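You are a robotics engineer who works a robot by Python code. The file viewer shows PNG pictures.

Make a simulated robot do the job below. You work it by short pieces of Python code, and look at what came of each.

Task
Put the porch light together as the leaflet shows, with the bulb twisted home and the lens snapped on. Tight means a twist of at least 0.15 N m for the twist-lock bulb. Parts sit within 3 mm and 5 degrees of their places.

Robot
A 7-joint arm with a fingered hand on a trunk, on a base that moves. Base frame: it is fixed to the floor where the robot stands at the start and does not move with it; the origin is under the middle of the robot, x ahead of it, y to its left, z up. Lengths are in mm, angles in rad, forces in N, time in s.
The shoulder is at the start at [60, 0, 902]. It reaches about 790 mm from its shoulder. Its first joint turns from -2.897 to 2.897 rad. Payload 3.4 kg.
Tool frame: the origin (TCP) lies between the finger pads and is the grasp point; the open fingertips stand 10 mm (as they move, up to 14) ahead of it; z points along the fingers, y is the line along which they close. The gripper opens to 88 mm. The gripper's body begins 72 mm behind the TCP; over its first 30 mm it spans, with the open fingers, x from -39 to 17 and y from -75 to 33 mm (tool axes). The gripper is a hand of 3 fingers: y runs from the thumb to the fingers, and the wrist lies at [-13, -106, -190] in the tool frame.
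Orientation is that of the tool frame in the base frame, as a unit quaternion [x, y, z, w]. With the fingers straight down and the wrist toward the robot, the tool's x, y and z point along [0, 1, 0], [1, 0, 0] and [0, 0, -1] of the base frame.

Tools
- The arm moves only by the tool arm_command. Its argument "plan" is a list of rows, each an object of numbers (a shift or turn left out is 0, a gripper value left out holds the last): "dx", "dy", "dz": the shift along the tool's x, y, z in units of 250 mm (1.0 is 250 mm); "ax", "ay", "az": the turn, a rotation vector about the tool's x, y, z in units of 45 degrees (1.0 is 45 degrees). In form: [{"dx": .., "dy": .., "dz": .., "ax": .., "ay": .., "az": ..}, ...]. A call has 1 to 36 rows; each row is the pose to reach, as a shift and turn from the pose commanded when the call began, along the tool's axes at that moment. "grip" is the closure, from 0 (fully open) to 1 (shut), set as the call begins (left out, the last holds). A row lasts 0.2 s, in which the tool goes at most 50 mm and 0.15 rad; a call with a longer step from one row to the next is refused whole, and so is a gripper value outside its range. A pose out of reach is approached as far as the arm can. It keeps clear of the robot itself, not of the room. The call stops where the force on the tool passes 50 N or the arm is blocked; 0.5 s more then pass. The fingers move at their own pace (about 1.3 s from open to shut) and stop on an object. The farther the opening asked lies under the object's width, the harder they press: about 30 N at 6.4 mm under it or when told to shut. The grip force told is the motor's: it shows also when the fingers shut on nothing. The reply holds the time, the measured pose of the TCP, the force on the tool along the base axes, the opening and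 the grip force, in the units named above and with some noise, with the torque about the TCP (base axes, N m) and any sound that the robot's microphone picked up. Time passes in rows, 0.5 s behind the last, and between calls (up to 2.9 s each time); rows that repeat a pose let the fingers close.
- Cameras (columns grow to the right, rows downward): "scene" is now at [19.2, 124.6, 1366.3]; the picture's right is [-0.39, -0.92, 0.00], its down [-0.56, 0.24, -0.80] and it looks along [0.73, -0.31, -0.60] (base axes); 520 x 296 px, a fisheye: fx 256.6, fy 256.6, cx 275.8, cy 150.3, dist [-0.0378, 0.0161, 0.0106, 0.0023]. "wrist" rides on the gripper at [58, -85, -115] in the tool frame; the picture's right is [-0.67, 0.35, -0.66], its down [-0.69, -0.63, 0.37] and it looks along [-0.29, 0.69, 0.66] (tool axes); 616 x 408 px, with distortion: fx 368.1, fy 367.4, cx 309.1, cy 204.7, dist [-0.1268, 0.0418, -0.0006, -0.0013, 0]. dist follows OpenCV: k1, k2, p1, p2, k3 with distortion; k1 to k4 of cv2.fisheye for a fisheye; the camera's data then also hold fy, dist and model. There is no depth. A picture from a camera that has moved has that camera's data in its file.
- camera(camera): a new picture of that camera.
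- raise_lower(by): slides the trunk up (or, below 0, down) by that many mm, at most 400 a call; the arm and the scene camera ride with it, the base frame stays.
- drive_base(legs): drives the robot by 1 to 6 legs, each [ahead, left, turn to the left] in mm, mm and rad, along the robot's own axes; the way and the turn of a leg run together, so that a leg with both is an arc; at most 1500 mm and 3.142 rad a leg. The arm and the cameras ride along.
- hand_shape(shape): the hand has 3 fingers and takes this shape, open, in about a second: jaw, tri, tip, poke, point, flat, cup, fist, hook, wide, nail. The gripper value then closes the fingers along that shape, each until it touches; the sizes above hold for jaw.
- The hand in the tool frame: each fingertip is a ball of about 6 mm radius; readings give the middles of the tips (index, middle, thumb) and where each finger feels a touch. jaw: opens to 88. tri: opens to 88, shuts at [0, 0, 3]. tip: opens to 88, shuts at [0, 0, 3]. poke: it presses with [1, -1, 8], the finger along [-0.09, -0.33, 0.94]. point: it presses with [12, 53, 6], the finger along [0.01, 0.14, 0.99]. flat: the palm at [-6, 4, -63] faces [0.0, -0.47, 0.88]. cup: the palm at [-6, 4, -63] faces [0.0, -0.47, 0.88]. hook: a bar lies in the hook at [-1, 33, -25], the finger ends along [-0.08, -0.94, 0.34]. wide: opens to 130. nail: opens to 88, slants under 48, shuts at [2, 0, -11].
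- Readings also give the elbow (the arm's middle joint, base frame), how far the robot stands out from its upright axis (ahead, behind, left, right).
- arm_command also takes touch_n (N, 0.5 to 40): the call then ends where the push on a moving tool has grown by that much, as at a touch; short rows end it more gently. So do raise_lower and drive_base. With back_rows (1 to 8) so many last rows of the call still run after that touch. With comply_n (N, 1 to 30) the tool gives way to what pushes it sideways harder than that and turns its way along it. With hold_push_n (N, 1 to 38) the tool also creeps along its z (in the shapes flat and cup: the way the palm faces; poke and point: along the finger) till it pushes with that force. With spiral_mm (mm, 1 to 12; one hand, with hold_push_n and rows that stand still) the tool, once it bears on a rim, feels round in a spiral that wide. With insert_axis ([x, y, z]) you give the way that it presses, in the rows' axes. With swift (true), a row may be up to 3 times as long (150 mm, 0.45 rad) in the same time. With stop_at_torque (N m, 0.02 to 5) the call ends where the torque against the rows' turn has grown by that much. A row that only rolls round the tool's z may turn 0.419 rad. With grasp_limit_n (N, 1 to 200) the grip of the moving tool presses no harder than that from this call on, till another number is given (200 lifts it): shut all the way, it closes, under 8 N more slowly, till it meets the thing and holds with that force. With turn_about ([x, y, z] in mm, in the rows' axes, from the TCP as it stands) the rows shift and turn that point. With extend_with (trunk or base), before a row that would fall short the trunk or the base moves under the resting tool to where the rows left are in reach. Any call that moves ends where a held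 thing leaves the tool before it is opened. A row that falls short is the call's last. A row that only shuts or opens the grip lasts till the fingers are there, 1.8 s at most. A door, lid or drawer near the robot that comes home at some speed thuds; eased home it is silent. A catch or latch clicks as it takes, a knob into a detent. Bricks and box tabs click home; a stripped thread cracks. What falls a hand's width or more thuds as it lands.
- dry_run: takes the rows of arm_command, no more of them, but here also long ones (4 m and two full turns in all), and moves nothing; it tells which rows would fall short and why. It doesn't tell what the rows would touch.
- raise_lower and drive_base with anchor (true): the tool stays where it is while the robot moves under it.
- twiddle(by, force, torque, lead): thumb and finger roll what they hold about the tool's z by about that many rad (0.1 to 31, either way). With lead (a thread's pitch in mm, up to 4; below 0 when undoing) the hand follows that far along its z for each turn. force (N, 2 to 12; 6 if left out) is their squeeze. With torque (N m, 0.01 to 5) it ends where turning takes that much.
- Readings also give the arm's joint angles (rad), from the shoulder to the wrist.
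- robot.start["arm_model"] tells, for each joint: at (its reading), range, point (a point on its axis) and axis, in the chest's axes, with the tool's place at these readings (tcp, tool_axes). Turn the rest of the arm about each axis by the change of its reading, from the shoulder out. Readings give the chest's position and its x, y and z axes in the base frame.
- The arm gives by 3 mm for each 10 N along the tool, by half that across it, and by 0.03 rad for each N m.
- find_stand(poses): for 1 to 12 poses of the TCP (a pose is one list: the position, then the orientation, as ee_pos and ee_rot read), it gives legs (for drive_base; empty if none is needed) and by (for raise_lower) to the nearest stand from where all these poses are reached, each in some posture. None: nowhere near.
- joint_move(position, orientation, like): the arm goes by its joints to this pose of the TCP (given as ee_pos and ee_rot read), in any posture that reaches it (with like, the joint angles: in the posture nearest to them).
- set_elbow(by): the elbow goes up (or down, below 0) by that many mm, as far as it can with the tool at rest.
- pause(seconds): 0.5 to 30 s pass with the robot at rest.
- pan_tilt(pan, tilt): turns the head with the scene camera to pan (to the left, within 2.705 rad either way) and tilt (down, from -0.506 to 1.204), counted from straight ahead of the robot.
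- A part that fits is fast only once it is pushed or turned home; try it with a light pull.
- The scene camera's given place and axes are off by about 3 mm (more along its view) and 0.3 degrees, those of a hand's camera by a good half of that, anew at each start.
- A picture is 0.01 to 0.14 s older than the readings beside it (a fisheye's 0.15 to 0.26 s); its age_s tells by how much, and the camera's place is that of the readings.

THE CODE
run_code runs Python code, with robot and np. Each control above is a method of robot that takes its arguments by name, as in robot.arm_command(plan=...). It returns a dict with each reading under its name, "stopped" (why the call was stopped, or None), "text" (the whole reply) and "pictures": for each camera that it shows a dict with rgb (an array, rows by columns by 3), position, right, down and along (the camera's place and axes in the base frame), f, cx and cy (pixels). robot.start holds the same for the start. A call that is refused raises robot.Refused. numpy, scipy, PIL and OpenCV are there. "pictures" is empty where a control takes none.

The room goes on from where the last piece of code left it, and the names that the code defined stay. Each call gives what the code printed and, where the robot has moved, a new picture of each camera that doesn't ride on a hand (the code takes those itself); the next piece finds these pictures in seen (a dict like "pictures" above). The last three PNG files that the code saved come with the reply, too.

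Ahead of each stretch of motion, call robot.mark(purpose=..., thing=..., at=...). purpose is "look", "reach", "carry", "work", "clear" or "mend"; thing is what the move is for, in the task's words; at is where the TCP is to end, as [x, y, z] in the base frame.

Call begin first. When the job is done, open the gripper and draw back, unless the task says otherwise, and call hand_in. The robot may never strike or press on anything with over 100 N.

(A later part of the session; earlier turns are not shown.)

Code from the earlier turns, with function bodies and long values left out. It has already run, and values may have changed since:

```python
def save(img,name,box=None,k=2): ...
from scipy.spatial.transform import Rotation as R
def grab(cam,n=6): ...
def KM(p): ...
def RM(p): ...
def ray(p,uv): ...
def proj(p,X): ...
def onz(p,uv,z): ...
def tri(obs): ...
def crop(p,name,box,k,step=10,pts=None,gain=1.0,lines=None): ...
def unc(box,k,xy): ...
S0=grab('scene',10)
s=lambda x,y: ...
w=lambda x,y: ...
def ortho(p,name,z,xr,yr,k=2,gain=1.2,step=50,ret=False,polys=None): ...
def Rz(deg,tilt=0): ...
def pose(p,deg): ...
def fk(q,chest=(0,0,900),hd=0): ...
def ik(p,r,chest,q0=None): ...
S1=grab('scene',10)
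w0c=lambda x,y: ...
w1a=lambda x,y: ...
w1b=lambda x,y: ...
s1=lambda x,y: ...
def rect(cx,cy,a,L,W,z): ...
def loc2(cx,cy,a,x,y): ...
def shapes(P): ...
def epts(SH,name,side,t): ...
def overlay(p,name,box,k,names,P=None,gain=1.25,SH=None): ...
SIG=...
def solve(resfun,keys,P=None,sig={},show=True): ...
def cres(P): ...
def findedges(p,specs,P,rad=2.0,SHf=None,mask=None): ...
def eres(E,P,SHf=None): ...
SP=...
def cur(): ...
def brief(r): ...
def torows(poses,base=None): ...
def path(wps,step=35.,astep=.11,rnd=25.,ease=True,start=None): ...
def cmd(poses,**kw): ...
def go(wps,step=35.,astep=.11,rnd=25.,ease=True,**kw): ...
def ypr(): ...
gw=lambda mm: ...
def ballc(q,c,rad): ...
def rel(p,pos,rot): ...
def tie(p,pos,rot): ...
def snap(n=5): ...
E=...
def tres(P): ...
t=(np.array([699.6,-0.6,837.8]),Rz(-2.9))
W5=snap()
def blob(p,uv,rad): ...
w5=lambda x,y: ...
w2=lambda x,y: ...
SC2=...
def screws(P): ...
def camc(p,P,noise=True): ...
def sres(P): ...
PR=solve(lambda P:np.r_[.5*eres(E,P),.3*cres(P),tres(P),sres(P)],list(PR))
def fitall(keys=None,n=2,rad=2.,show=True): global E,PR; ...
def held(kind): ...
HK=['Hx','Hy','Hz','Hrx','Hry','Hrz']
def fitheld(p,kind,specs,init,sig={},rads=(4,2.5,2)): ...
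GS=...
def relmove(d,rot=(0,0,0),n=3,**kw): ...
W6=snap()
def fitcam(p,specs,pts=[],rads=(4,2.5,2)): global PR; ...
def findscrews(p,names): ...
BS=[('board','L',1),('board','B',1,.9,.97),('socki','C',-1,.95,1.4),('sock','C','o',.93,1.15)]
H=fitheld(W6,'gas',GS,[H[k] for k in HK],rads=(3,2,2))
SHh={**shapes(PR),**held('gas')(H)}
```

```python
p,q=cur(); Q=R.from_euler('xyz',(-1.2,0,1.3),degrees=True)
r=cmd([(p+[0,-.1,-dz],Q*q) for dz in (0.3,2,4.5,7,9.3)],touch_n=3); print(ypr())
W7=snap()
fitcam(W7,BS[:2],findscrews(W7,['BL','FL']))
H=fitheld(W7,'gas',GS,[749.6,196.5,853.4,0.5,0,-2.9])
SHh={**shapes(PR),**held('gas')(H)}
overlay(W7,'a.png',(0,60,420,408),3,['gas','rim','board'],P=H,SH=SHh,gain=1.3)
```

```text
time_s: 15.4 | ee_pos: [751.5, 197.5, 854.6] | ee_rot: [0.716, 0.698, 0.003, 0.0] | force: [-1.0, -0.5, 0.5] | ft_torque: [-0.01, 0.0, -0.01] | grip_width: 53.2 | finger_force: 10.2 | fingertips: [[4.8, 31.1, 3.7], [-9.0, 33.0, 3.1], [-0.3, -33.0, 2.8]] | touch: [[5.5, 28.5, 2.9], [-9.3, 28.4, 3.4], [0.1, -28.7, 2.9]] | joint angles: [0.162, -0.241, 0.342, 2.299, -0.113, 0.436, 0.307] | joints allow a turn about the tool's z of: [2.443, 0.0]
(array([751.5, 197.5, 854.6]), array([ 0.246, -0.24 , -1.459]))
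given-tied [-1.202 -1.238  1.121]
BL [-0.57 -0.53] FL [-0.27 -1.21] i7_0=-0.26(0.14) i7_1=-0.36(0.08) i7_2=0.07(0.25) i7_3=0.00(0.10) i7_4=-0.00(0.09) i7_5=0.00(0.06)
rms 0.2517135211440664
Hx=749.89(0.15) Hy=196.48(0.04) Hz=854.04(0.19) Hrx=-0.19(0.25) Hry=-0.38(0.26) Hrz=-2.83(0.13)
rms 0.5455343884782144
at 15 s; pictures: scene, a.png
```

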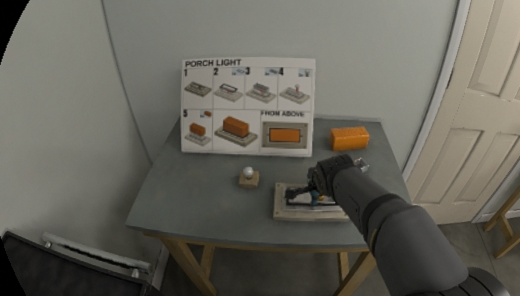

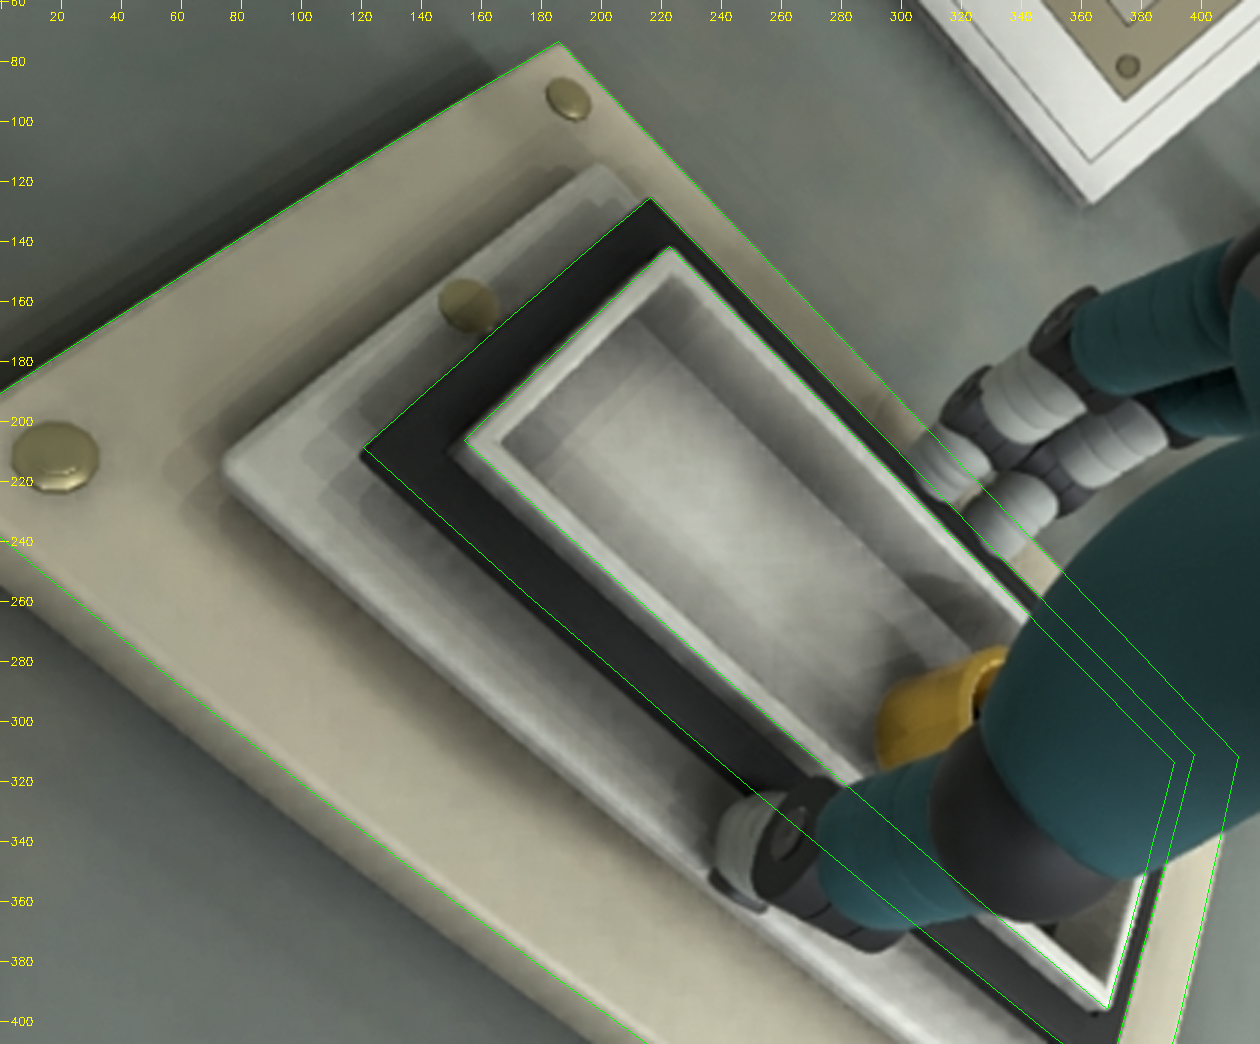

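```python
robot.mark(purpose='clear',thing='gasket',at=[750,196.5,890])
p,q=cur()
r=cmd([(p+[0,0,-.8],q)]*2+[(p+[0,0,dz],q) for dz in (4,16,32)],grip=gw(68))
W8=snap(3)
crop(W8,'b.png',(0,60,420,408),2.5,step=0,gain=1.3)
tg=np.array([862.8,67,843.])
robot.mark(purpose='reach',thing='reflector',at=list(tg))
p,q=cur()
r=go([(np.array([790,150,900.]),Rz(8)),(tg+[0,0,52],Rz(25)),(tg+[0,0,30],Rz(25))],grip=gw(54),step=32); print(ypr())
W9=snap()
overlay(W9,'a.png',(0,0,450,408),2.8,['ref','refi','ref0','hole','lens','lens0'],gain=1.2)
```

```text
time_s: 17.8 | ee_pos: [750.9, 196.8, 887.8] | ee_rot: [0.715, 0.699, 0.003, 0.0] | force: [0.8, 0.3, 0.0] | ft_torque: [0.03, 0.02, -0.02] | grip_width: 68.4 | finger_force: 0.0 | fingertips: [[4.6, 39.7, 2.9], [-9.5, 40.2, 3.3], [-0.6, -41.0, 3.4]] | joint angles: [0.134, -0.288, 0.302, 2.232, -0.066, 0.548, 0.251] | joints allow a turn about the tool's z of: [2.618, -3.316]
given-tied [-0.22  -1.418 -0.232]
time_s: 20.2 | ee_pos: [863.2, 67.5, 871.4] | ee_rot: [0.537, 0.844, 0.0, -0.001] | force: [0.5, 0.2, -1.1] | ft_torque: [-0.01, -0.01, -0.01] | grip_width: 54.0 | finger_force: 0.1 | fingertips: [[6.0, 33.1, 3.0], [-9.2, 33.1, 2.9], [0.1, -34.2, 3.2]] | joint angles: [0.197, 0.274, -0.119, 1.674, 0.653, 0.803, -1.112] | joints allow a turn about the tool's z of: [2.793, -1.396]
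(array([863.2,  67.5, 871.4]), array([ 0.097,  0.061, 25.066]))
given-tied [-0.549 -1.157  0.668]
at 20 s; pictures: scene, b.png, a.png
```

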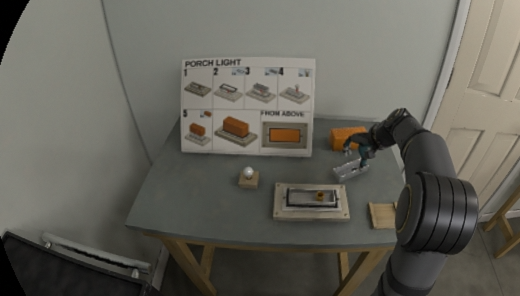

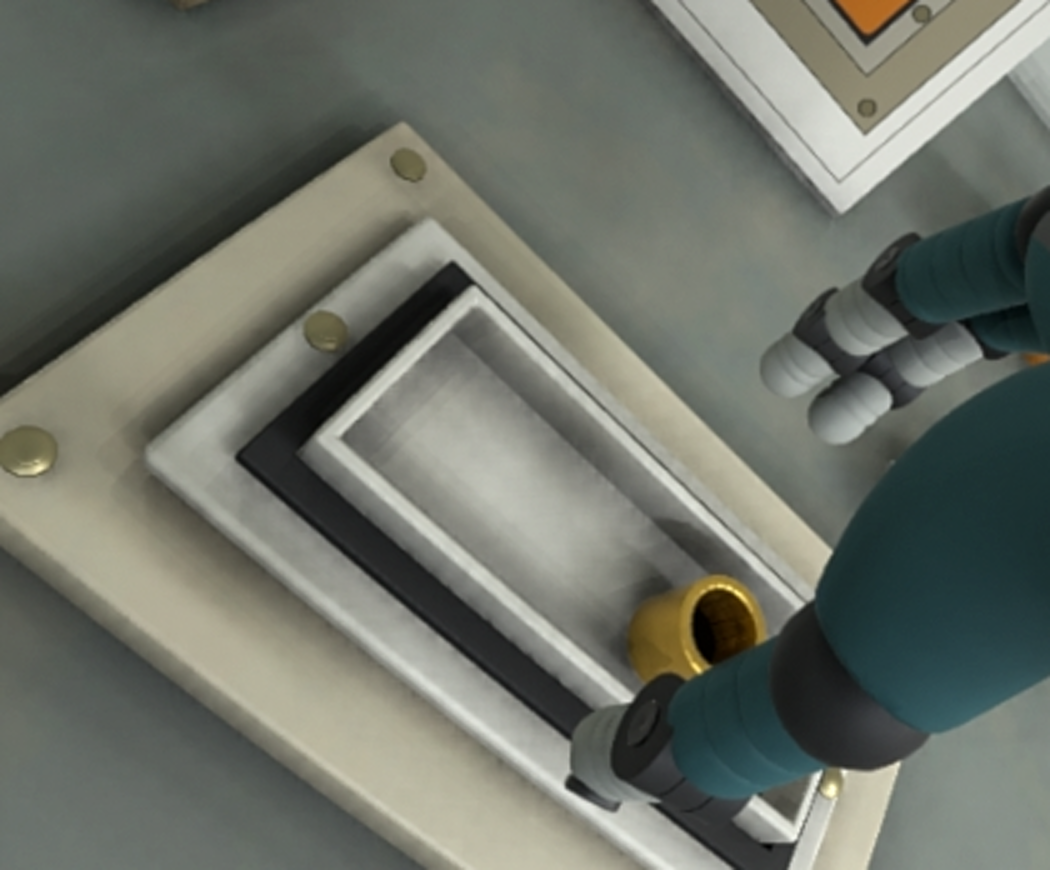

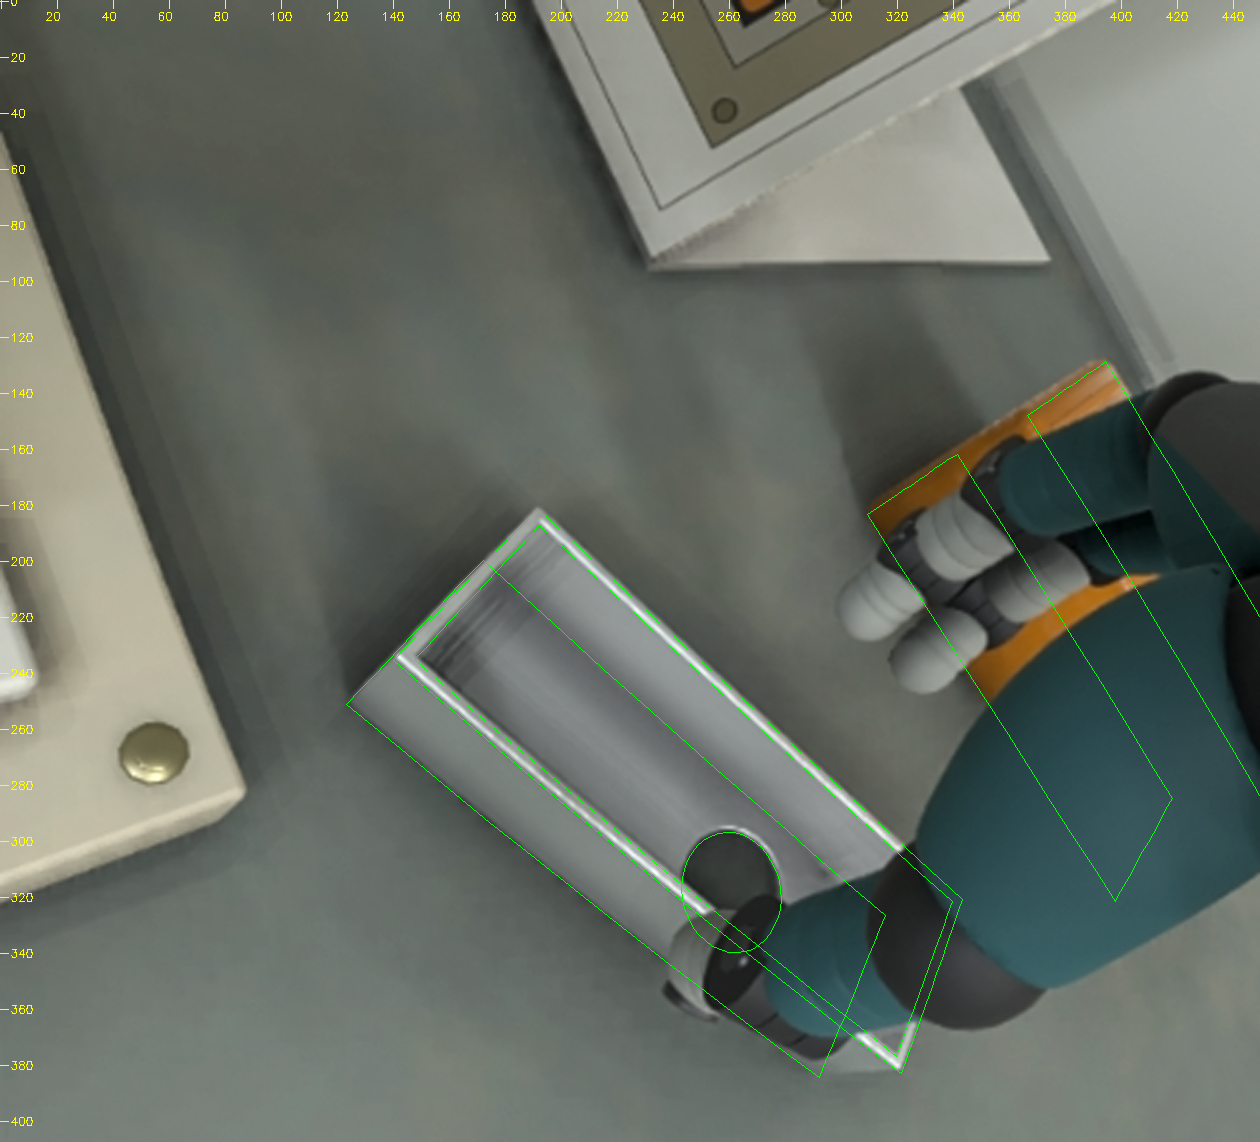

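```python
SC2+=[(W8,n,uv) for n,uv in findscrews(W8,['BL','FL','PL'])]+[(W9,n,uv) for n,uv in findscrews(W9,['BR'])]+[(W7,n,uv) for n,uv in findscrews(W7,['BL','FL'])]
for k in range(6): SIG[W7['id']+str(k)]=.4 if k<3 else .05
SP.append((W8,[('board','L',1),('board','B',1,.5,.97),('socki','C',-1,.95,1.45),('sock','C','o',.93,1.2),('rimi','B',-1,.3,.95),('rimi','F',-1,.05,.55),('rim','F',1,.05,.55),('rim','L',1),('rim','R',1,.05,.3)]))
SP.append((W7,[('rim','L',1),('rim','B',1,.5,.95),('rimi','F',-1,.05,.45),('rim','F',1,.05,.45),('rim','R',1,.05,.4)]))
SP.append((W9,[('ref','B',1,.2,.95),('ref','L',1),('ref','F',1,.05,.5),('refi','B',-1,.2,.95),('refi','F',-1,.05,.5),('refi','L',-1),('ref0','F',1,.05,.55),('hole','C',-1,.9,1.3),('ref','R',1,.05,.2),('board','B',1,.05,.5)]))
fitall(n=2,show=False); print({k:round(float(PR[k]),2) for k in PR if not k.startswith('i')})
def true_tcp(p): return camc(p,PR)['position']-camc(p,PR,False)['position']+p['tcp'][0]
print(true_tcp(W9))
tg=np.array([PR['fx'],PR['fy'],PR['zf']-4.3+3.1]); d=tg-true_tcp(W9); print(tg,d)
p,q=cur(); r=go([(p+d,Rz(PR['fa']))],step=15)
W10=snap(); print(true_tcp(W10))
overlay(W10,'a.png',(0,60,450,408),2.8,['ref','refi','ref0','hole'],gain=1.2)
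```

```text
BL [ 0.1  -1.16] FL [-1.45 -2.57] PL [ 0.51 -1.8 ] BR [ 0.57 -1.65] BL [-0.21  0.17] FL [-0.07  0.  ] {'zt': 821.97, 'bx': 749.58, 'by': 196.84, 'ba': -2.93, 'boardL': 189.63, 'boardW': 110.16, 'zb': 838.2, 'plateL': 151.5, 'plateW': 73.46, 'zp': 843.97, 'rimL': 115.82, 'rimW': 43.81, 'rimT': 2.74, 'zr': 857.57, 'sx': 0.19, 'sy': -20.06, 'zs': 862.85, 'sR': 10.34, 'sr': 7.66, 'gx': 699.4, 'gy': -0.39, 'ga': -2.86, 'gL': 129.45, 'gW': 57.88, 'gT': 6.37, 'zg': 836.63, 'gH': 2.92, 'fx': 862.45, 'fy': 67.29, 'fa': 24.86, 'fL': 108.63, 'fW': 36.52, 'zf': 844.75, 'fT': 2.1, 'hx': -0.04, 'hy': -19.83, 'hR': 11.12, 'lx': 989.9, 'ly': 49.62, 'la': 7.98, 'lL': 120.97, 'lW': 48.59, 'zl': 875.33, 'w0': -0.63, 'w1': 0.31, 'w2': -0.49, 'w3': -0.11, 'w4': -0.01, 'w5': -0.15, 's0': 0.52, 's1': -0.08, 's2': 0.85, 's3': 0.2, 's4': -0.04, 's5': 0.27, 'o0': 0.31, 'o1': 0.14, 'o2': -0.01, 'ca': 46.05, 'cb': 85.95, 'cc': 69.72, 'ch': 1.31, 'lam': 0.73}
[862.658  66.472 872.129]
[862.453  67.294 843.551] [ -0.205   0.822 -28.578]
time_s: 21.3 | ee_pos: [862.9, 67.8, 842.5] | ee_rot: [0.539, 0.842, 0.0, -0.001] | force: [0.6, -0.4, 0.7] | ft_torque: [-0.02, 0.02, -0.02] | grip_width: 54.0 | finger_force: 0.1 | fingertips: [[6.0, 33.1, 3.0], [-9.2, 33.1, 2.9], [0.1, -34.2, 3.2]] | joint angles: [0.211, 0.302, -0.101, 1.73, 0.7, 0.731, -1.176] | joints allow a turn about the tool's z of: [0.524, -1.571]
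given-tied [-0.263 -1.542  1.525]
[862.709  66.681 843.607]
at 21 s; pictures: scene, a.png
```

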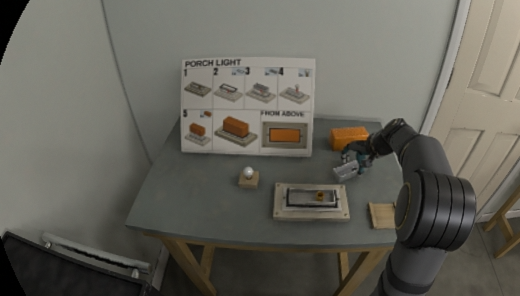

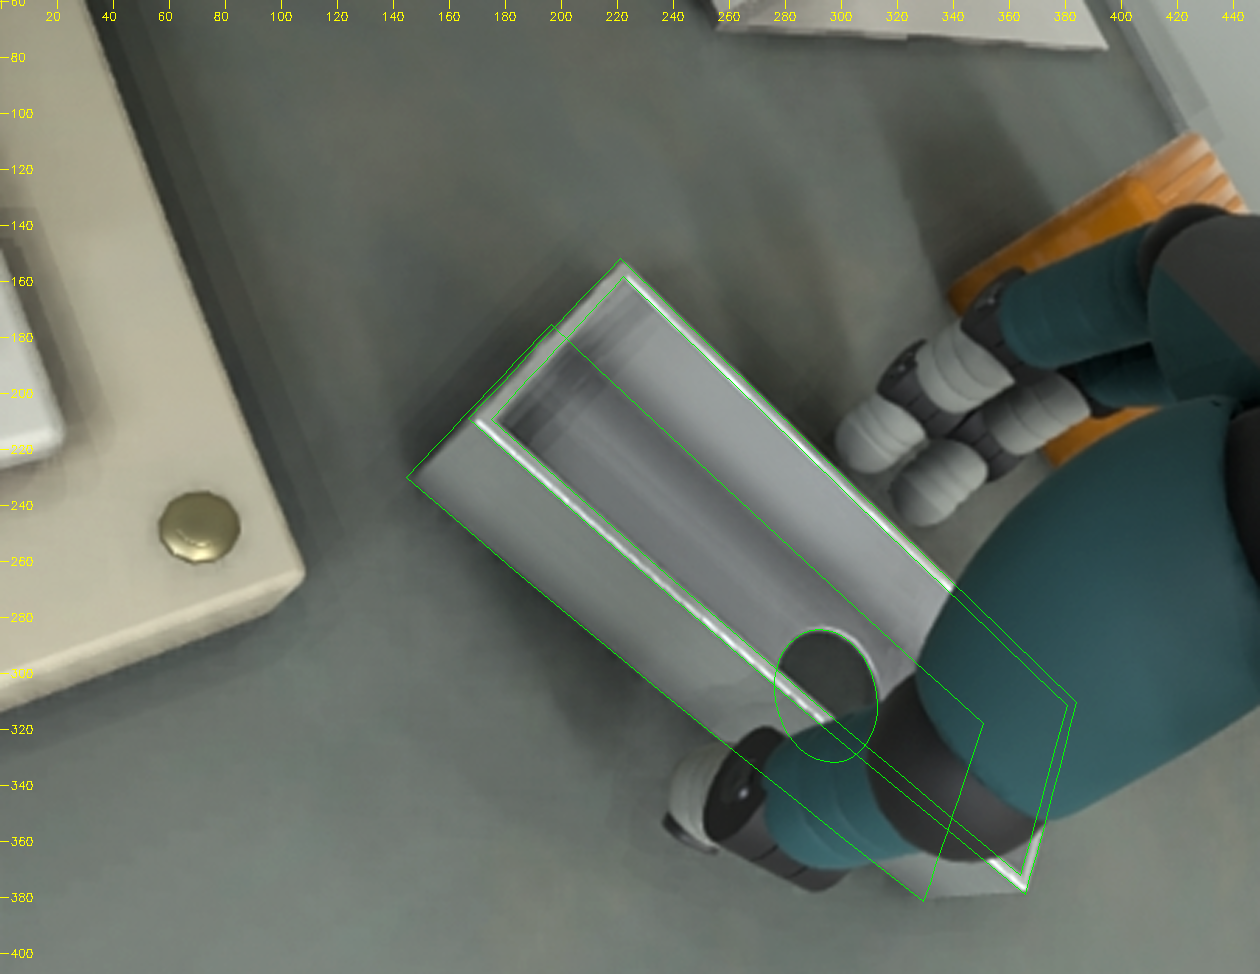

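```python
p,q=cur(); r=cmd([(p,q)],grip=1.0,grasp_limit_n=12)
W11=snap(3); t0=true_tcp(W11); print(t0)
assert 30<r['grip_width']<40
robot.mark(purpose='carry',thing='reflector',at=[749.6,196.5,866])
p,q=cur(); off=p-t0
r=go([(p+[0,0,60],q),(np.array([749.6,196.4,908.])+off,Rz(-2.9)),(np.array([749.6,196.4,889.])+off,Rz(-2.9))],step=28,rnd=18); print(ypr())
W12=snap(); print(true_tcp(W12))
fitcam(W12,[('board','L',1)],findscrews(W12,['BL','FL']))
RS=[('ref','B',1,.35,.95),('ref','L',1),('ref','F',1,.05,.45),('refi','B',-1,.35,.95),('refi','F',-1,.05,.45),('refi','L',-1),('ref','R',1,.05,.3)]
t=true_tcp(W12)
H=fitheld(W12,'ref',RS,[t[0],t[1]+.5,t[2]-21.6,0,0,-2.9])
SHh={**shapes(PR),**held('ref')(H)}
overlay(W12,'a.png',(0,60,420,408),3,['ref','refi','ref0','rim','board'],P=H,SH=SHh,gain=1.3)
```

```text
time_s: 23.2 | ee_pos: [862.8, 67.7, 842.6] | ee_rot: [0.54, 0.842, 0.0, -0.001] | force: [0.3, 0.2, -0.6] | mean force: [0.17, -0.05, 0.25] | ft_torque: [-0.01, -0.04, 0.0] | grip_width: 29.6 | finger_force: 11.6 | fingertips: [[5.1, 20.5, 3.3], [-9.7, 20.6, 4.1], [0.1, -23.1, 2.1]] | touch: [[5.2, 16.8, 3.1], [-10.2, 17.0, 4.0], [-0.4, -19.2, 3.1]] | joint angles: [0.209, 0.3, -0.101, 1.731, 0.7, 0.73, -1.175] | joints allow a turn about the tool's z of: [0.524, -1.571]
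given-tied [-0.286 -1.541  1.534]
[862.592  66.581 843.714]
Traceback (most recent call last):
  File "code31", line 4, in <module>
    assert 30<r['grip_width']<40
           ^^^^^^^^^^^^^^^^^^^^^
AssertionError
at 23 s; pictures: scene
```

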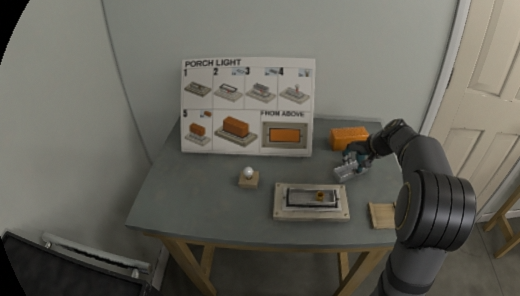

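```python
robot.mark(purpose='carry',thing='reflector',at=[750.5,196.5,866])
p,q=cur(); off=p-t0
r=go([(p+[0,0,60],q),(np.array([750.5,196.4,908.])+off,Rz(-2.9)),(np.array([750.5,196.4,889.])+off,Rz(-2.9))],step=28,rnd=18); print(ypr())
W12=snap(); print(true_tcp(W12))
fitcam(W12,[('board','L',1)],findscrews(W12,['BL','FL']))
RS=[('ref','B',1,.35,.95),('ref','L',1),('ref','F',1,.05,.45),('refi','B',-1,.35,.95),('refi','F',-1,.05,.45),('refi','L',-1),('ref','R',1,.05,.3)]
t=true_tcp(W12)
H=fitheld(W12,'ref',RS,[t[0]-1,t[1]+.5,t[2]-21.6,0,0,-2.9])
SHh={**shapes(PR),**held('ref')(H)}
overlay(W12,'a.png',(0,60,420,408),3,['ref','refi','ref0','rim','board'],P=H,SH=SHh,gain=1.3)
```

```text
time_s: 26.0 | ee_pos: [750.2, 197.0, 887.7] | ee_rot: [0.724, 0.69, 0.0, 0.003] | force: [0.0, 0.1, 0.0] | ft_torque: [0.0, -0.02, 0.03] | grip_width: 29.5 | finger_force: 12.5 | fingertips: [[5.1, 20.5, 3.3], [-8.3, 21.0, 3.0], [0.1, -23.1, 2.1]] | touch: [[4.8, 17.2, 2.7], [-9.3, 17.5, 3.5], [0.1, -20.2, 3.4]] | joint angles: [0.08, -0.284, 0.271, 2.225, -0.143, 0.562, 0.344] | joints allow a turn about the tool's z of: [2.618, -3.316]
(array([750.2, 197. , 887.7]), array([-0.237, -0.249, -2.754]))
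given-tied [-1.829 -0.781  0.938]
[748.873 196.433 888.381]
BL [-1.23  2.29] FL [0.44 0.83] i12_0=-0.43(0.18) i12_1=-0.06(0.12) i12_2=2.25(0.44) i12_3=0.02(0.10) i12_4=-0.03(0.10) i12_5=0.01(0.06)
rms 0.6700123473266996
Hx=746.35(0.29) Hy=196.85(0.16) Hz=868.53(0.25) Hrx=-0.53(0.32) Hry=0.23(0.28) Hrz=-2.52(0.22)
rms 0.9645069210867411
at 26 s; pictures: scene, a.png
```

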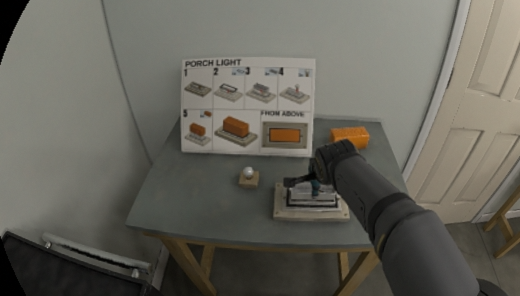

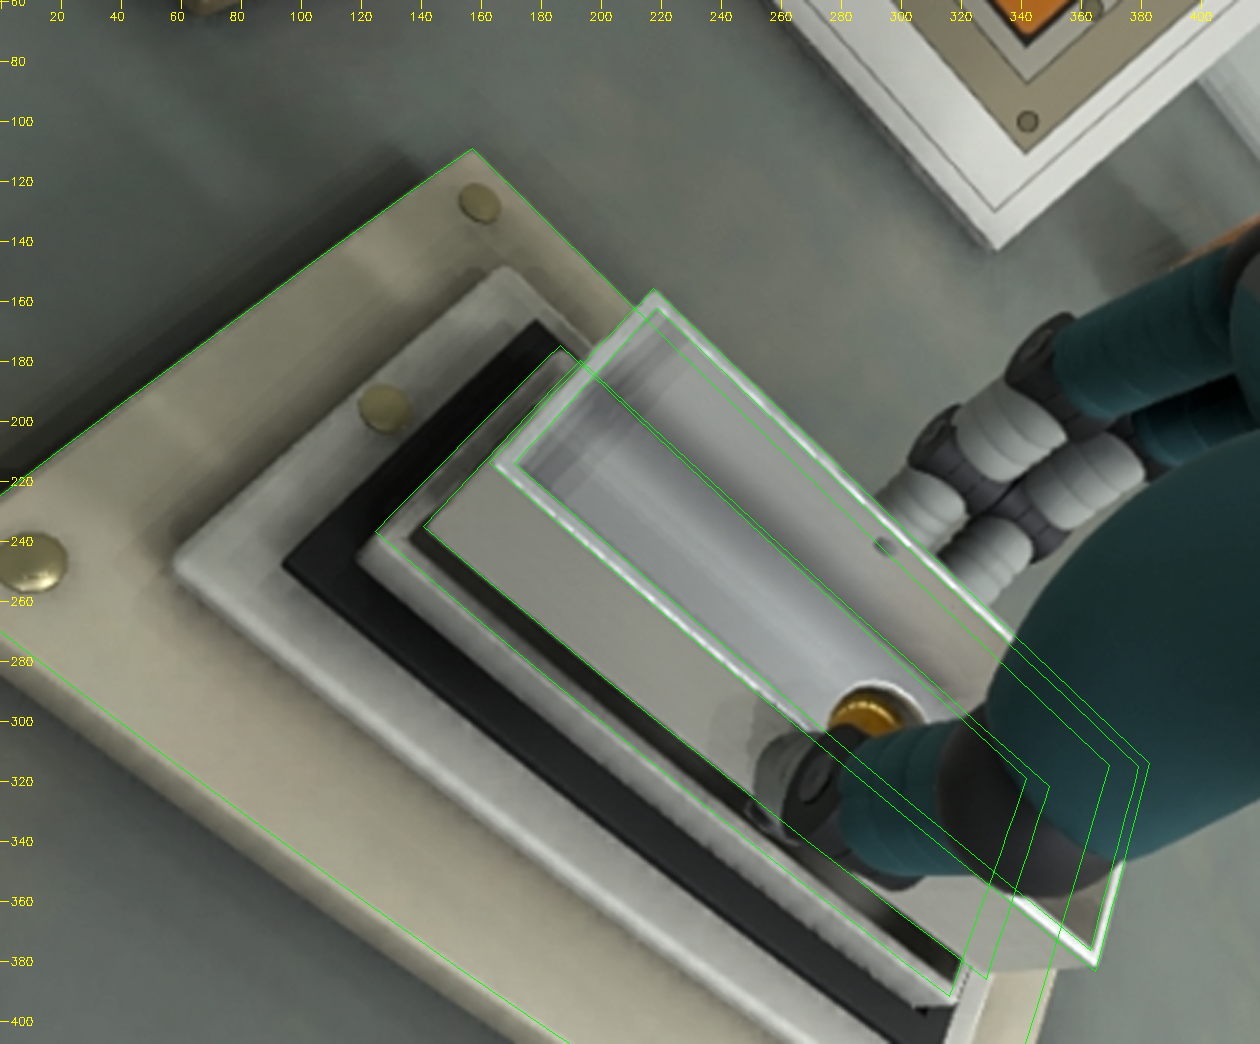

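```python
_shapes=shapes
PR.update(qx=749.6,qy=196.8,qa=-2.9)
def shapes(P):
    S_=_shapes(P); G=[P['qx'],P['qy'],P['qa']]
    S_['sg']=rect(*G,P['gL'],P['gW'],P['zp']+P['gH']); S_['sg0']=rect(*G,P['gL'],P['gW'],P['zp']); return S_
SP.append((W8,[('sg0','F',-1,.03,.5),('sg','L',-1)]))
for k in range(6): PR[W12['id']+str(k)]=0; SIG[W12['id']+str(k)]=.6 if k<3 else .06
SC2+=[(W12,n,uv) for n,uv in findscrews(W12,['BL','PL'])]
SP.append((W12,[('board','L',1),('board','B',1,.8,.97),('sg0','F',-1,.03,.9),('sg','L',-1),('rim','L',1),('rimi','F',-1,.05,.9),('rimi','L',-1,.5,.9)]))
fitall(n=3,rad=3,show=False); print({k:round(float(PR[k]),2) for k in PR if k in('bx','by','ba','zp','zr','zs','qx','qy','qa','lam') or k.startswith(W12['id'])})
RS2=RS+[('ref0','F',1,.03,.4),('ref0','L',1,.4,.95),('ref','F',1,.8,.97)]
t=true_tcp(W12); print(t)
H=fitheld(W12,'ref',RS2,[t[0]-1.5,t[1]+.5,t[2]-21.6,0,0,-2.6],rads=(3,2,1.5))
SHh={**shapes(PR),**held('ref')(H)}
overlay(W12,'a.png',(80,140,400,408),4,['ref','ref0','rim','rimi','sg0'],P=H,SH=SHh,gain=1.3)
```

```text
BL [-1.23  2.29] PL [-1.55  2.27] {'bx': 749.49, 'by': 196.86, 'ba': -2.9, 'zp': 843.95, 'zr': 857.52, 'zs': 862.96, 'lam': 0.68, 'i12_0': 1.08, 'i12_1': 0.22, 'i12_2': 0.41, 'i12_3': 0.01, 'i12_4': 0.0, 'i12_5': 0.01, 'qx': 750.58, 'qy': 196.51, 'qa': -3.02}
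[750.019 196.648 888.762]
Hx=748.10(0.09) Hy=197.14(0.05) Hz=866.77(0.10) Hrx=-0.31(0.12) Hry=0.26(0.12) Hrz=-1.99(0.09)
rms 0.49245424190795006
at 26 s; pictures: a.png
```

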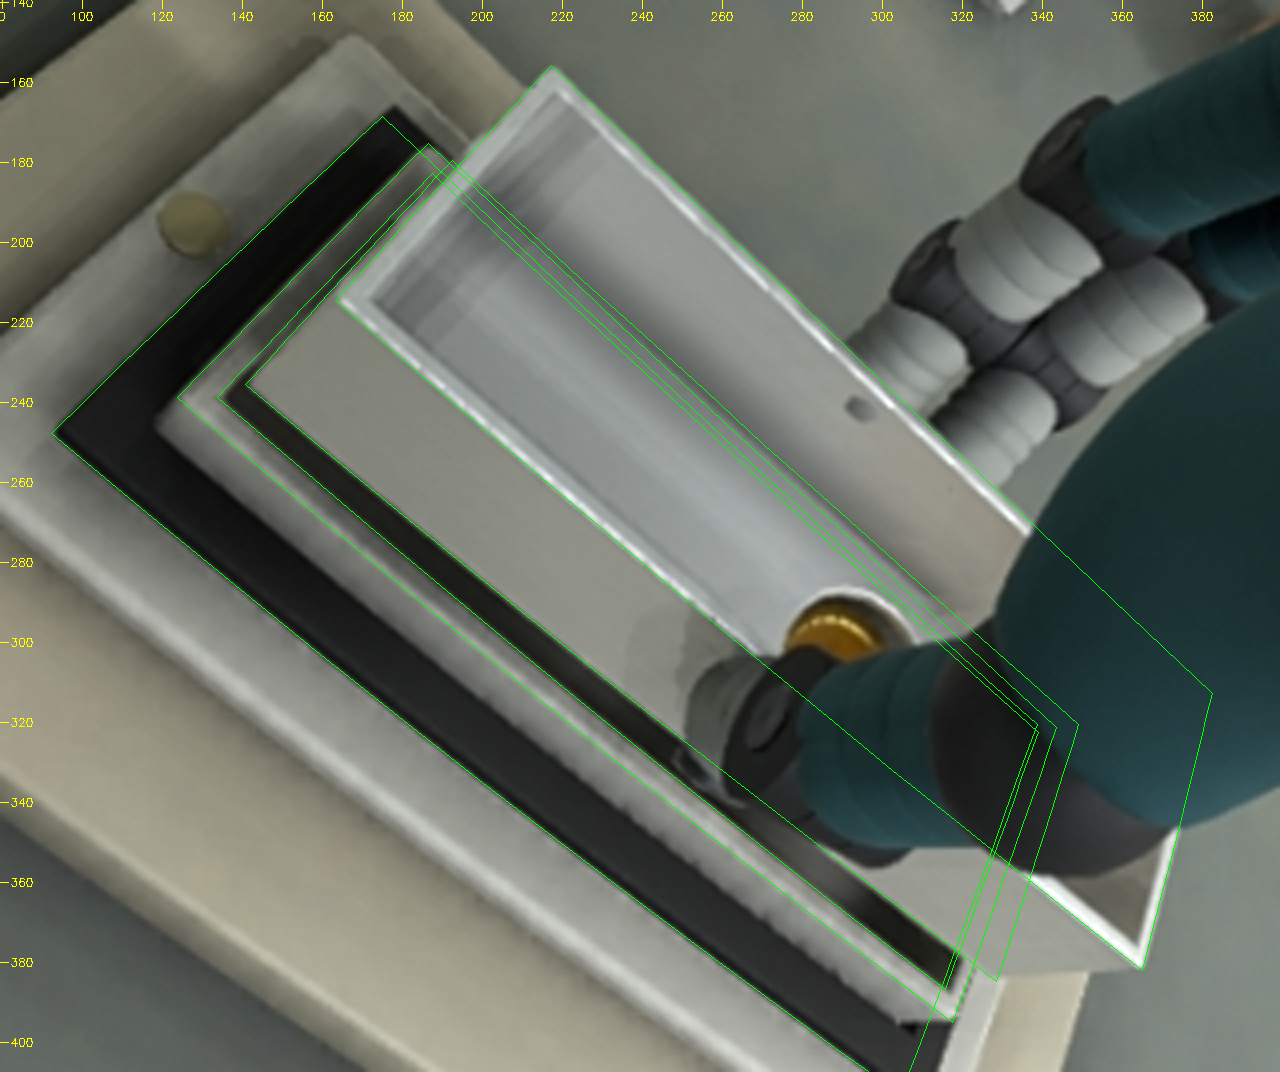

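```python
p,q=cur(); Q=R.from_euler('xyz',(0.25,-0.1,-0.9),degrees=True)
r=cmd([(p+[1.4,-.3,-dz],Q*q) for dz in (0.8,3,6,9,12,15,18,20.5,22.5)],touch_n=3); print(ypr())
W13=snap(); print(true_tcp(W13))
fitcam(W13,[('board','L',1),('sg0','F',-1,.03,.4),('sg','L',-1)],findscrews(W13,['BL','PL']))
t=true_tcp(W13)
H=fitheld(W13,'ref',RS+[('ref','F',1,.8,.97)],[t[0]-1.9,t[1]+.5,t[2]-22,0,0,-2.9],rads=(3,2,1.5))
SHh={**shapes(PR),**held('ref')(H)}
overlay(W13,'a.png',(0,60,420,408),3,['ref','rim','sg0'],P=H,SH=SHh,gain=1.3)
```

```text
time_s: 28.1 | ee_pos: [751.7, 196.8, 875.4] | ee_rot: [0.729, 0.685, 0.004, 0.0] | force: [-0.1, 0.5, -0.2] | ft_torque: [-0.02, -0.02, 0.04] | grip_width: 29.4 | finger_force: 12.1 | fingertips: [[5.1, 20.5, 3.3], [-10.2, 20.9, 3.2], [0.1, -23.1, 2.1]] | touch: [[5.2, 16.6, 3.3], [-9.6, 17.0, 2.9], [-0.3, -18.7, 3.5]] | joint angles: [0.096, -0.262, 0.29, 2.251, -0.168, 0.518, 0.389] | joints allow a turn about the tool's z of: [2.443, -3.142] | stopped in row 8: the force on the tool changed by as much as was asked; the commanded pose now lies on the row's line, as far along as the tool got
STOPPED stopped in row 8: the force on the tool changed by as much as was asked; the commanded pose now lies on the row's line, as far along as the tool got
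(array([751.7, 196.8, 875.4]), array([ 0.334, -0.314, -3.566]))
given-tied [-0.093  0.106 -0.998]
[751.636 196.873 874.719]
BL [-0.74 -0.22] PL [-0.76 -0.83] i13_0=-0.28(0.13) i13_1=-0.40(0.07) i13_2=0.40(0.33) i13_3=0.02(0.10) i13_4=0.01(0.09) i13_5=-0.05(0.06)
rms 0.22014963121319506
Hx=749.22(0.26) Hy=196.61(0.15) Hz=853.02(0.23) Hrx=-0.98(0.30) Hry=1.05(0.26) Hrz=-3.52(0.18)
rms 0.8313566151649907
at 28 s; pictures: scene, a.png
```

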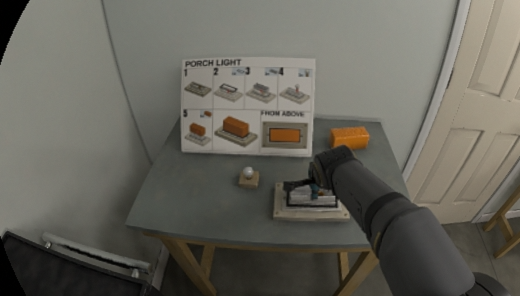

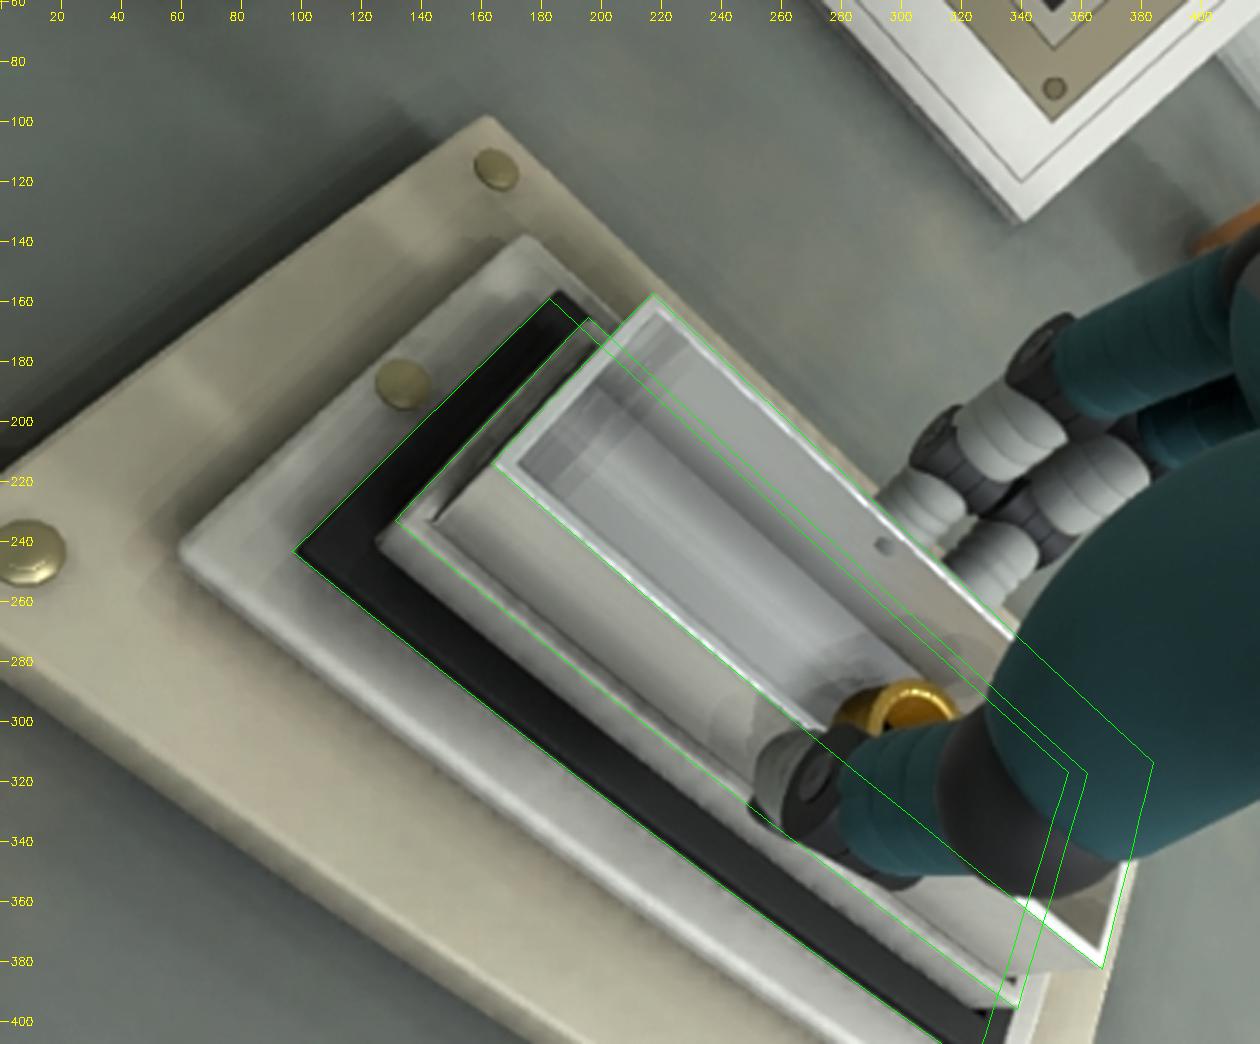

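```python
p,q=cur(); Q=R.from_euler('xyz',(0.3,0,0.3),degrees=True)
r=cmd([(p+[0,0,-dz],Q*q) for dz in (2.5,5,7,8.5,9.5)],touch_n=4); print(ypr())
W14=snap(); print(true_tcp(W14))
fitcam(W14,[('board','L',1),('sg0','F',-1,.03,.4),('sg','L',-1)],findscrews(W14,['BL','PL']))
t=true_tcp(W14)
H=fitheld(W14,'ref',RS+[('ref','F',1,.8,.97)],[t[0]-1.9,t[1]+.2,t[2]-22,0,0,-2.9],rads=(3,2,1.5))
SHh={**shapes(PR),**held('ref')(H)}
overlay(W14,'a.png',(0,60,420,408),3,['ref','rim','sg0'],P=H,SH=SHh,gain=1.3)
```

```text
time_s: 29.9 | ee_pos: [750.7, 197.6, 866.1] | ee_rot: [0.729, 0.685, 0.003, -0.001] | force: [-0.7, -0.6, 2.3] | ft_torque: [0.01, -0.01, 0.0] | grip_width: 30.5 | finger_force: 12.3 | fingertips: [[5.1, 20.5, 3.3], [-10.2, 20.9, 3.2], [0.7, -23.8, 1.7]] | touch: [[4.5, 16.8, 2.6], [-9.2, 16.7, 3.3], [0.2, -19.9, 1.8]] | joint angles: [0.103, -0.253, 0.3, 2.269, -0.182, 0.49, 0.407] | joints allow a turn about the tool's z of: [2.443, -3.142] | stopped in row 5: the force on the tool changed by as much as was asked; the commanded pose now lies on the row's line, as far along as the tool got
STOPPED stopped in row 5: the force on the tool changed by as much as was asked; the commanded pose now lies on the row's line, as far along as the tool got
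(array([750.7, 197.6, 866.1]), array([ 0.329, -0.152, -3.565]))
given-tied [-0.338 -0.928  1.174]
[750.469 196.967 866.901]
BL [-2.46  1.32] PL [-3.04  1.13] i14_0=0.86(0.13) i14_1=-0.49(0.06) i14_2=0.85(0.33) i14_3=0.02(0.10) i14_4=-0.02(0.09) i14_5=-0.00(0.06)
rms 0.26659796883262993
Hx=748.90(0.27) Hy=197.16(0.16) Hz=846.40(0.24) Hrx=0.54(0.31) Hry=0.85(0.26) Hrz=-3.40(0.19)
rms 0.9046399093707724
at 30 s; pictures: scene, a.png
```

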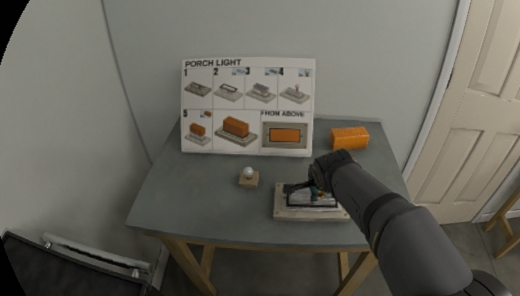

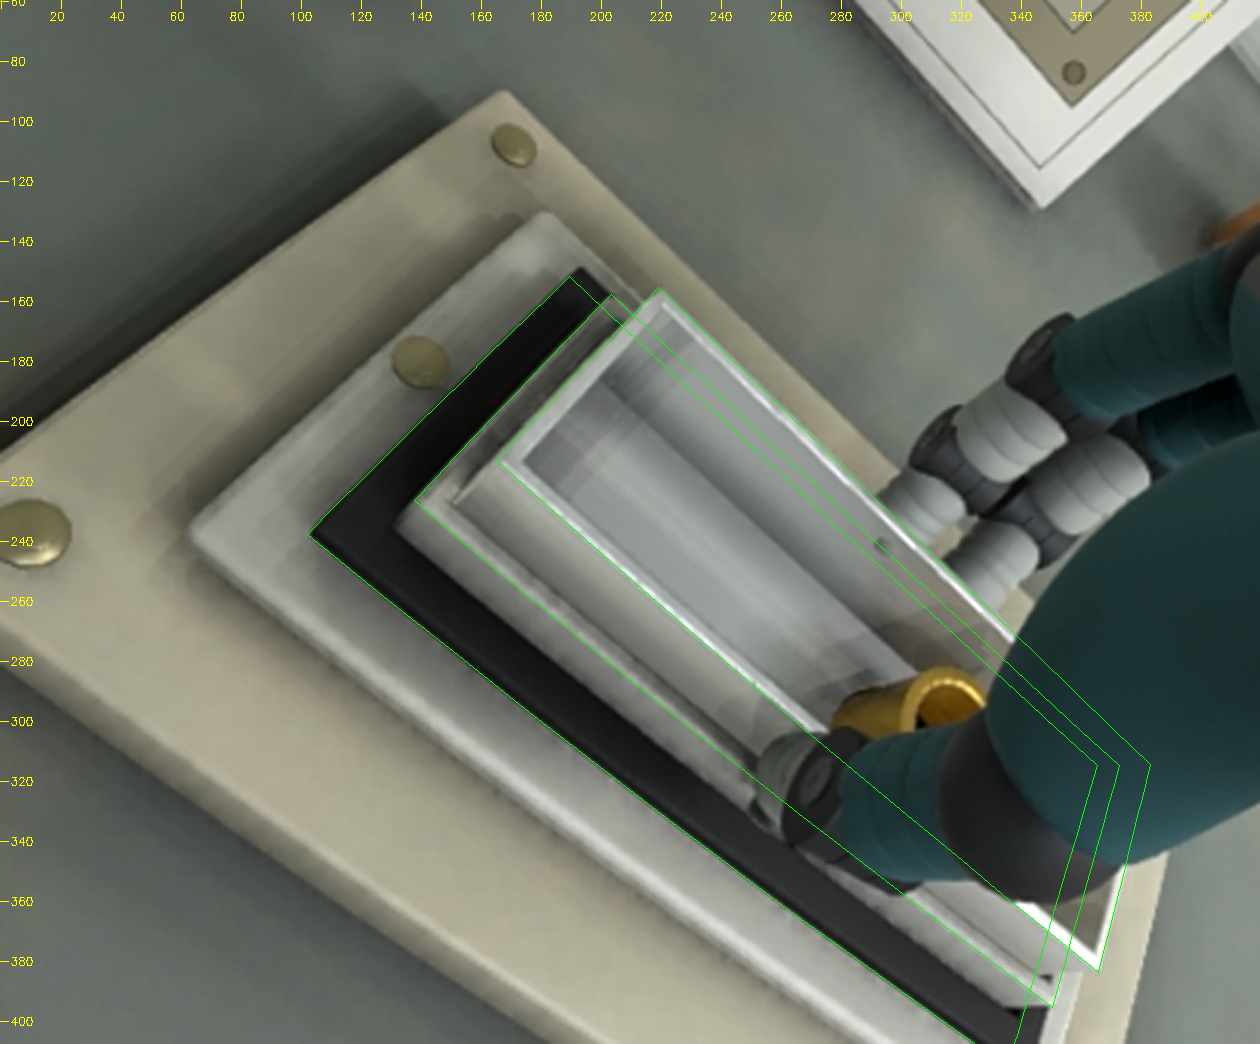

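```python
Sx=grab('scene',6)
cS0,cS1=camc(S0,PR),camc(S1,PR)
print(tri([(cS0,s(117,452)),(cS1,s1(125,361))]))
robot.mark(purpose='clear',thing='reflector',at=[750.5,197,900])
p,q=cur()
r=cmd([(p+[0,0,.5],q)]*2+[(p+[0,0,dz],q) for dz in (5,18,36)],grip=gw(48))
W15=snap(3)
fitcam(W15,[('board','L',1),('sg0','F',-1,.03,.4),('sg','L',-1)],findscrews(W15,['BL','PL']))
H=fitheld(W15,'ref',RS2[:7],[749.2,197,844,0,0,-3.2],rads=(3,2,1.5))
overlay(W15,'b.png',(0,100,420,408),2.5,['ref','rim','sg0','socki'],P=H,SH={**shapes(PR),**held('ref')(H)},gain=1.3)
tg=np.array([828,361,871.])
robot.mark(purpose='reach',thing='bulb',at=list(tg))
r=go([(np.array([775,250,925.]),Rz(12)),(tg+[0,0,58],Rz(45)),(tg+[0,0,38],Rz(45))],step=32); print(ypr())
W16=snap()
crop(W16,'a.png',(0,0,616,408),2.2,step=20,gain=1.2)
```

```text
(array([831.4, 362.2, 859.8]), [1.0, 1.0])
time_s: 32.3 | ee_pos: [750.0, 197.9, 903.0] | ee_rot: [0.729, 0.685, 0.003, -0.001] | force: [-0.6, -0.5, 0.0] | ft_torque: [0.01, -0.02, 0.04] | grip_width: 45.9 | finger_force: 0.1 | fingertips: [[5.7, 28.8, 4.0], [-9.1, 28.7, 4.3], [0.2, -29.7, 2.5]] | joint angles: [0.079, -0.298, 0.264, 2.19, -0.133, 0.613, 0.347] | joints allow a turn about the tool's z of: [2.443, -2.967]
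given-tied [ 1.08  -1.621 -0.017]
BL [-0.63 -0.38] PL [-0.43 -0.79] i15_0=-0.29(0.15) i15_1=-0.36(0.11) i15_2=0.21(0.37) i15_3=0.00(0.09) i15_4=-0.01(0.09) i15_5=-0.05(0.07)
rms 0.1829187331622332
Hx=748.25(0.35) Hy=196.82(0.23) Hz=846.14(0.38) Hrx=0.40(0.47) Hry=0.98(0.38) Hrz=-3.02(0.26)
rms 0.9286024463914017
time_s: 35.0 | ee_pos: [829.9, 360.2, 909.5] | ee_rot: [0.382, 0.924, -0.002, -0.001] | force: [0.3, 0.4, -0.2] | ft_torque: [0.01, 0.01, -0.02] | grip_width: 45.9 | finger_force: 0.1 | fingertips: [[5.7, 28.8, 4.0], [-9.1, 28.7, 4.3], [0.2, -29.7, 2.5]] | joint angles: [-0.133, 0.25, 0.281, 1.592, 0.257, 0.726, -0.545] | joints allow a turn about the tool's z of: [2.269, -1.396]
(array([829.9, 360.2, 909.5]), array([ 0.018,  0.256, 45.078]))
given-tied [-1.445 -0.712  0.616]
at 35 s; pictures: scene, b.png, a.png
```

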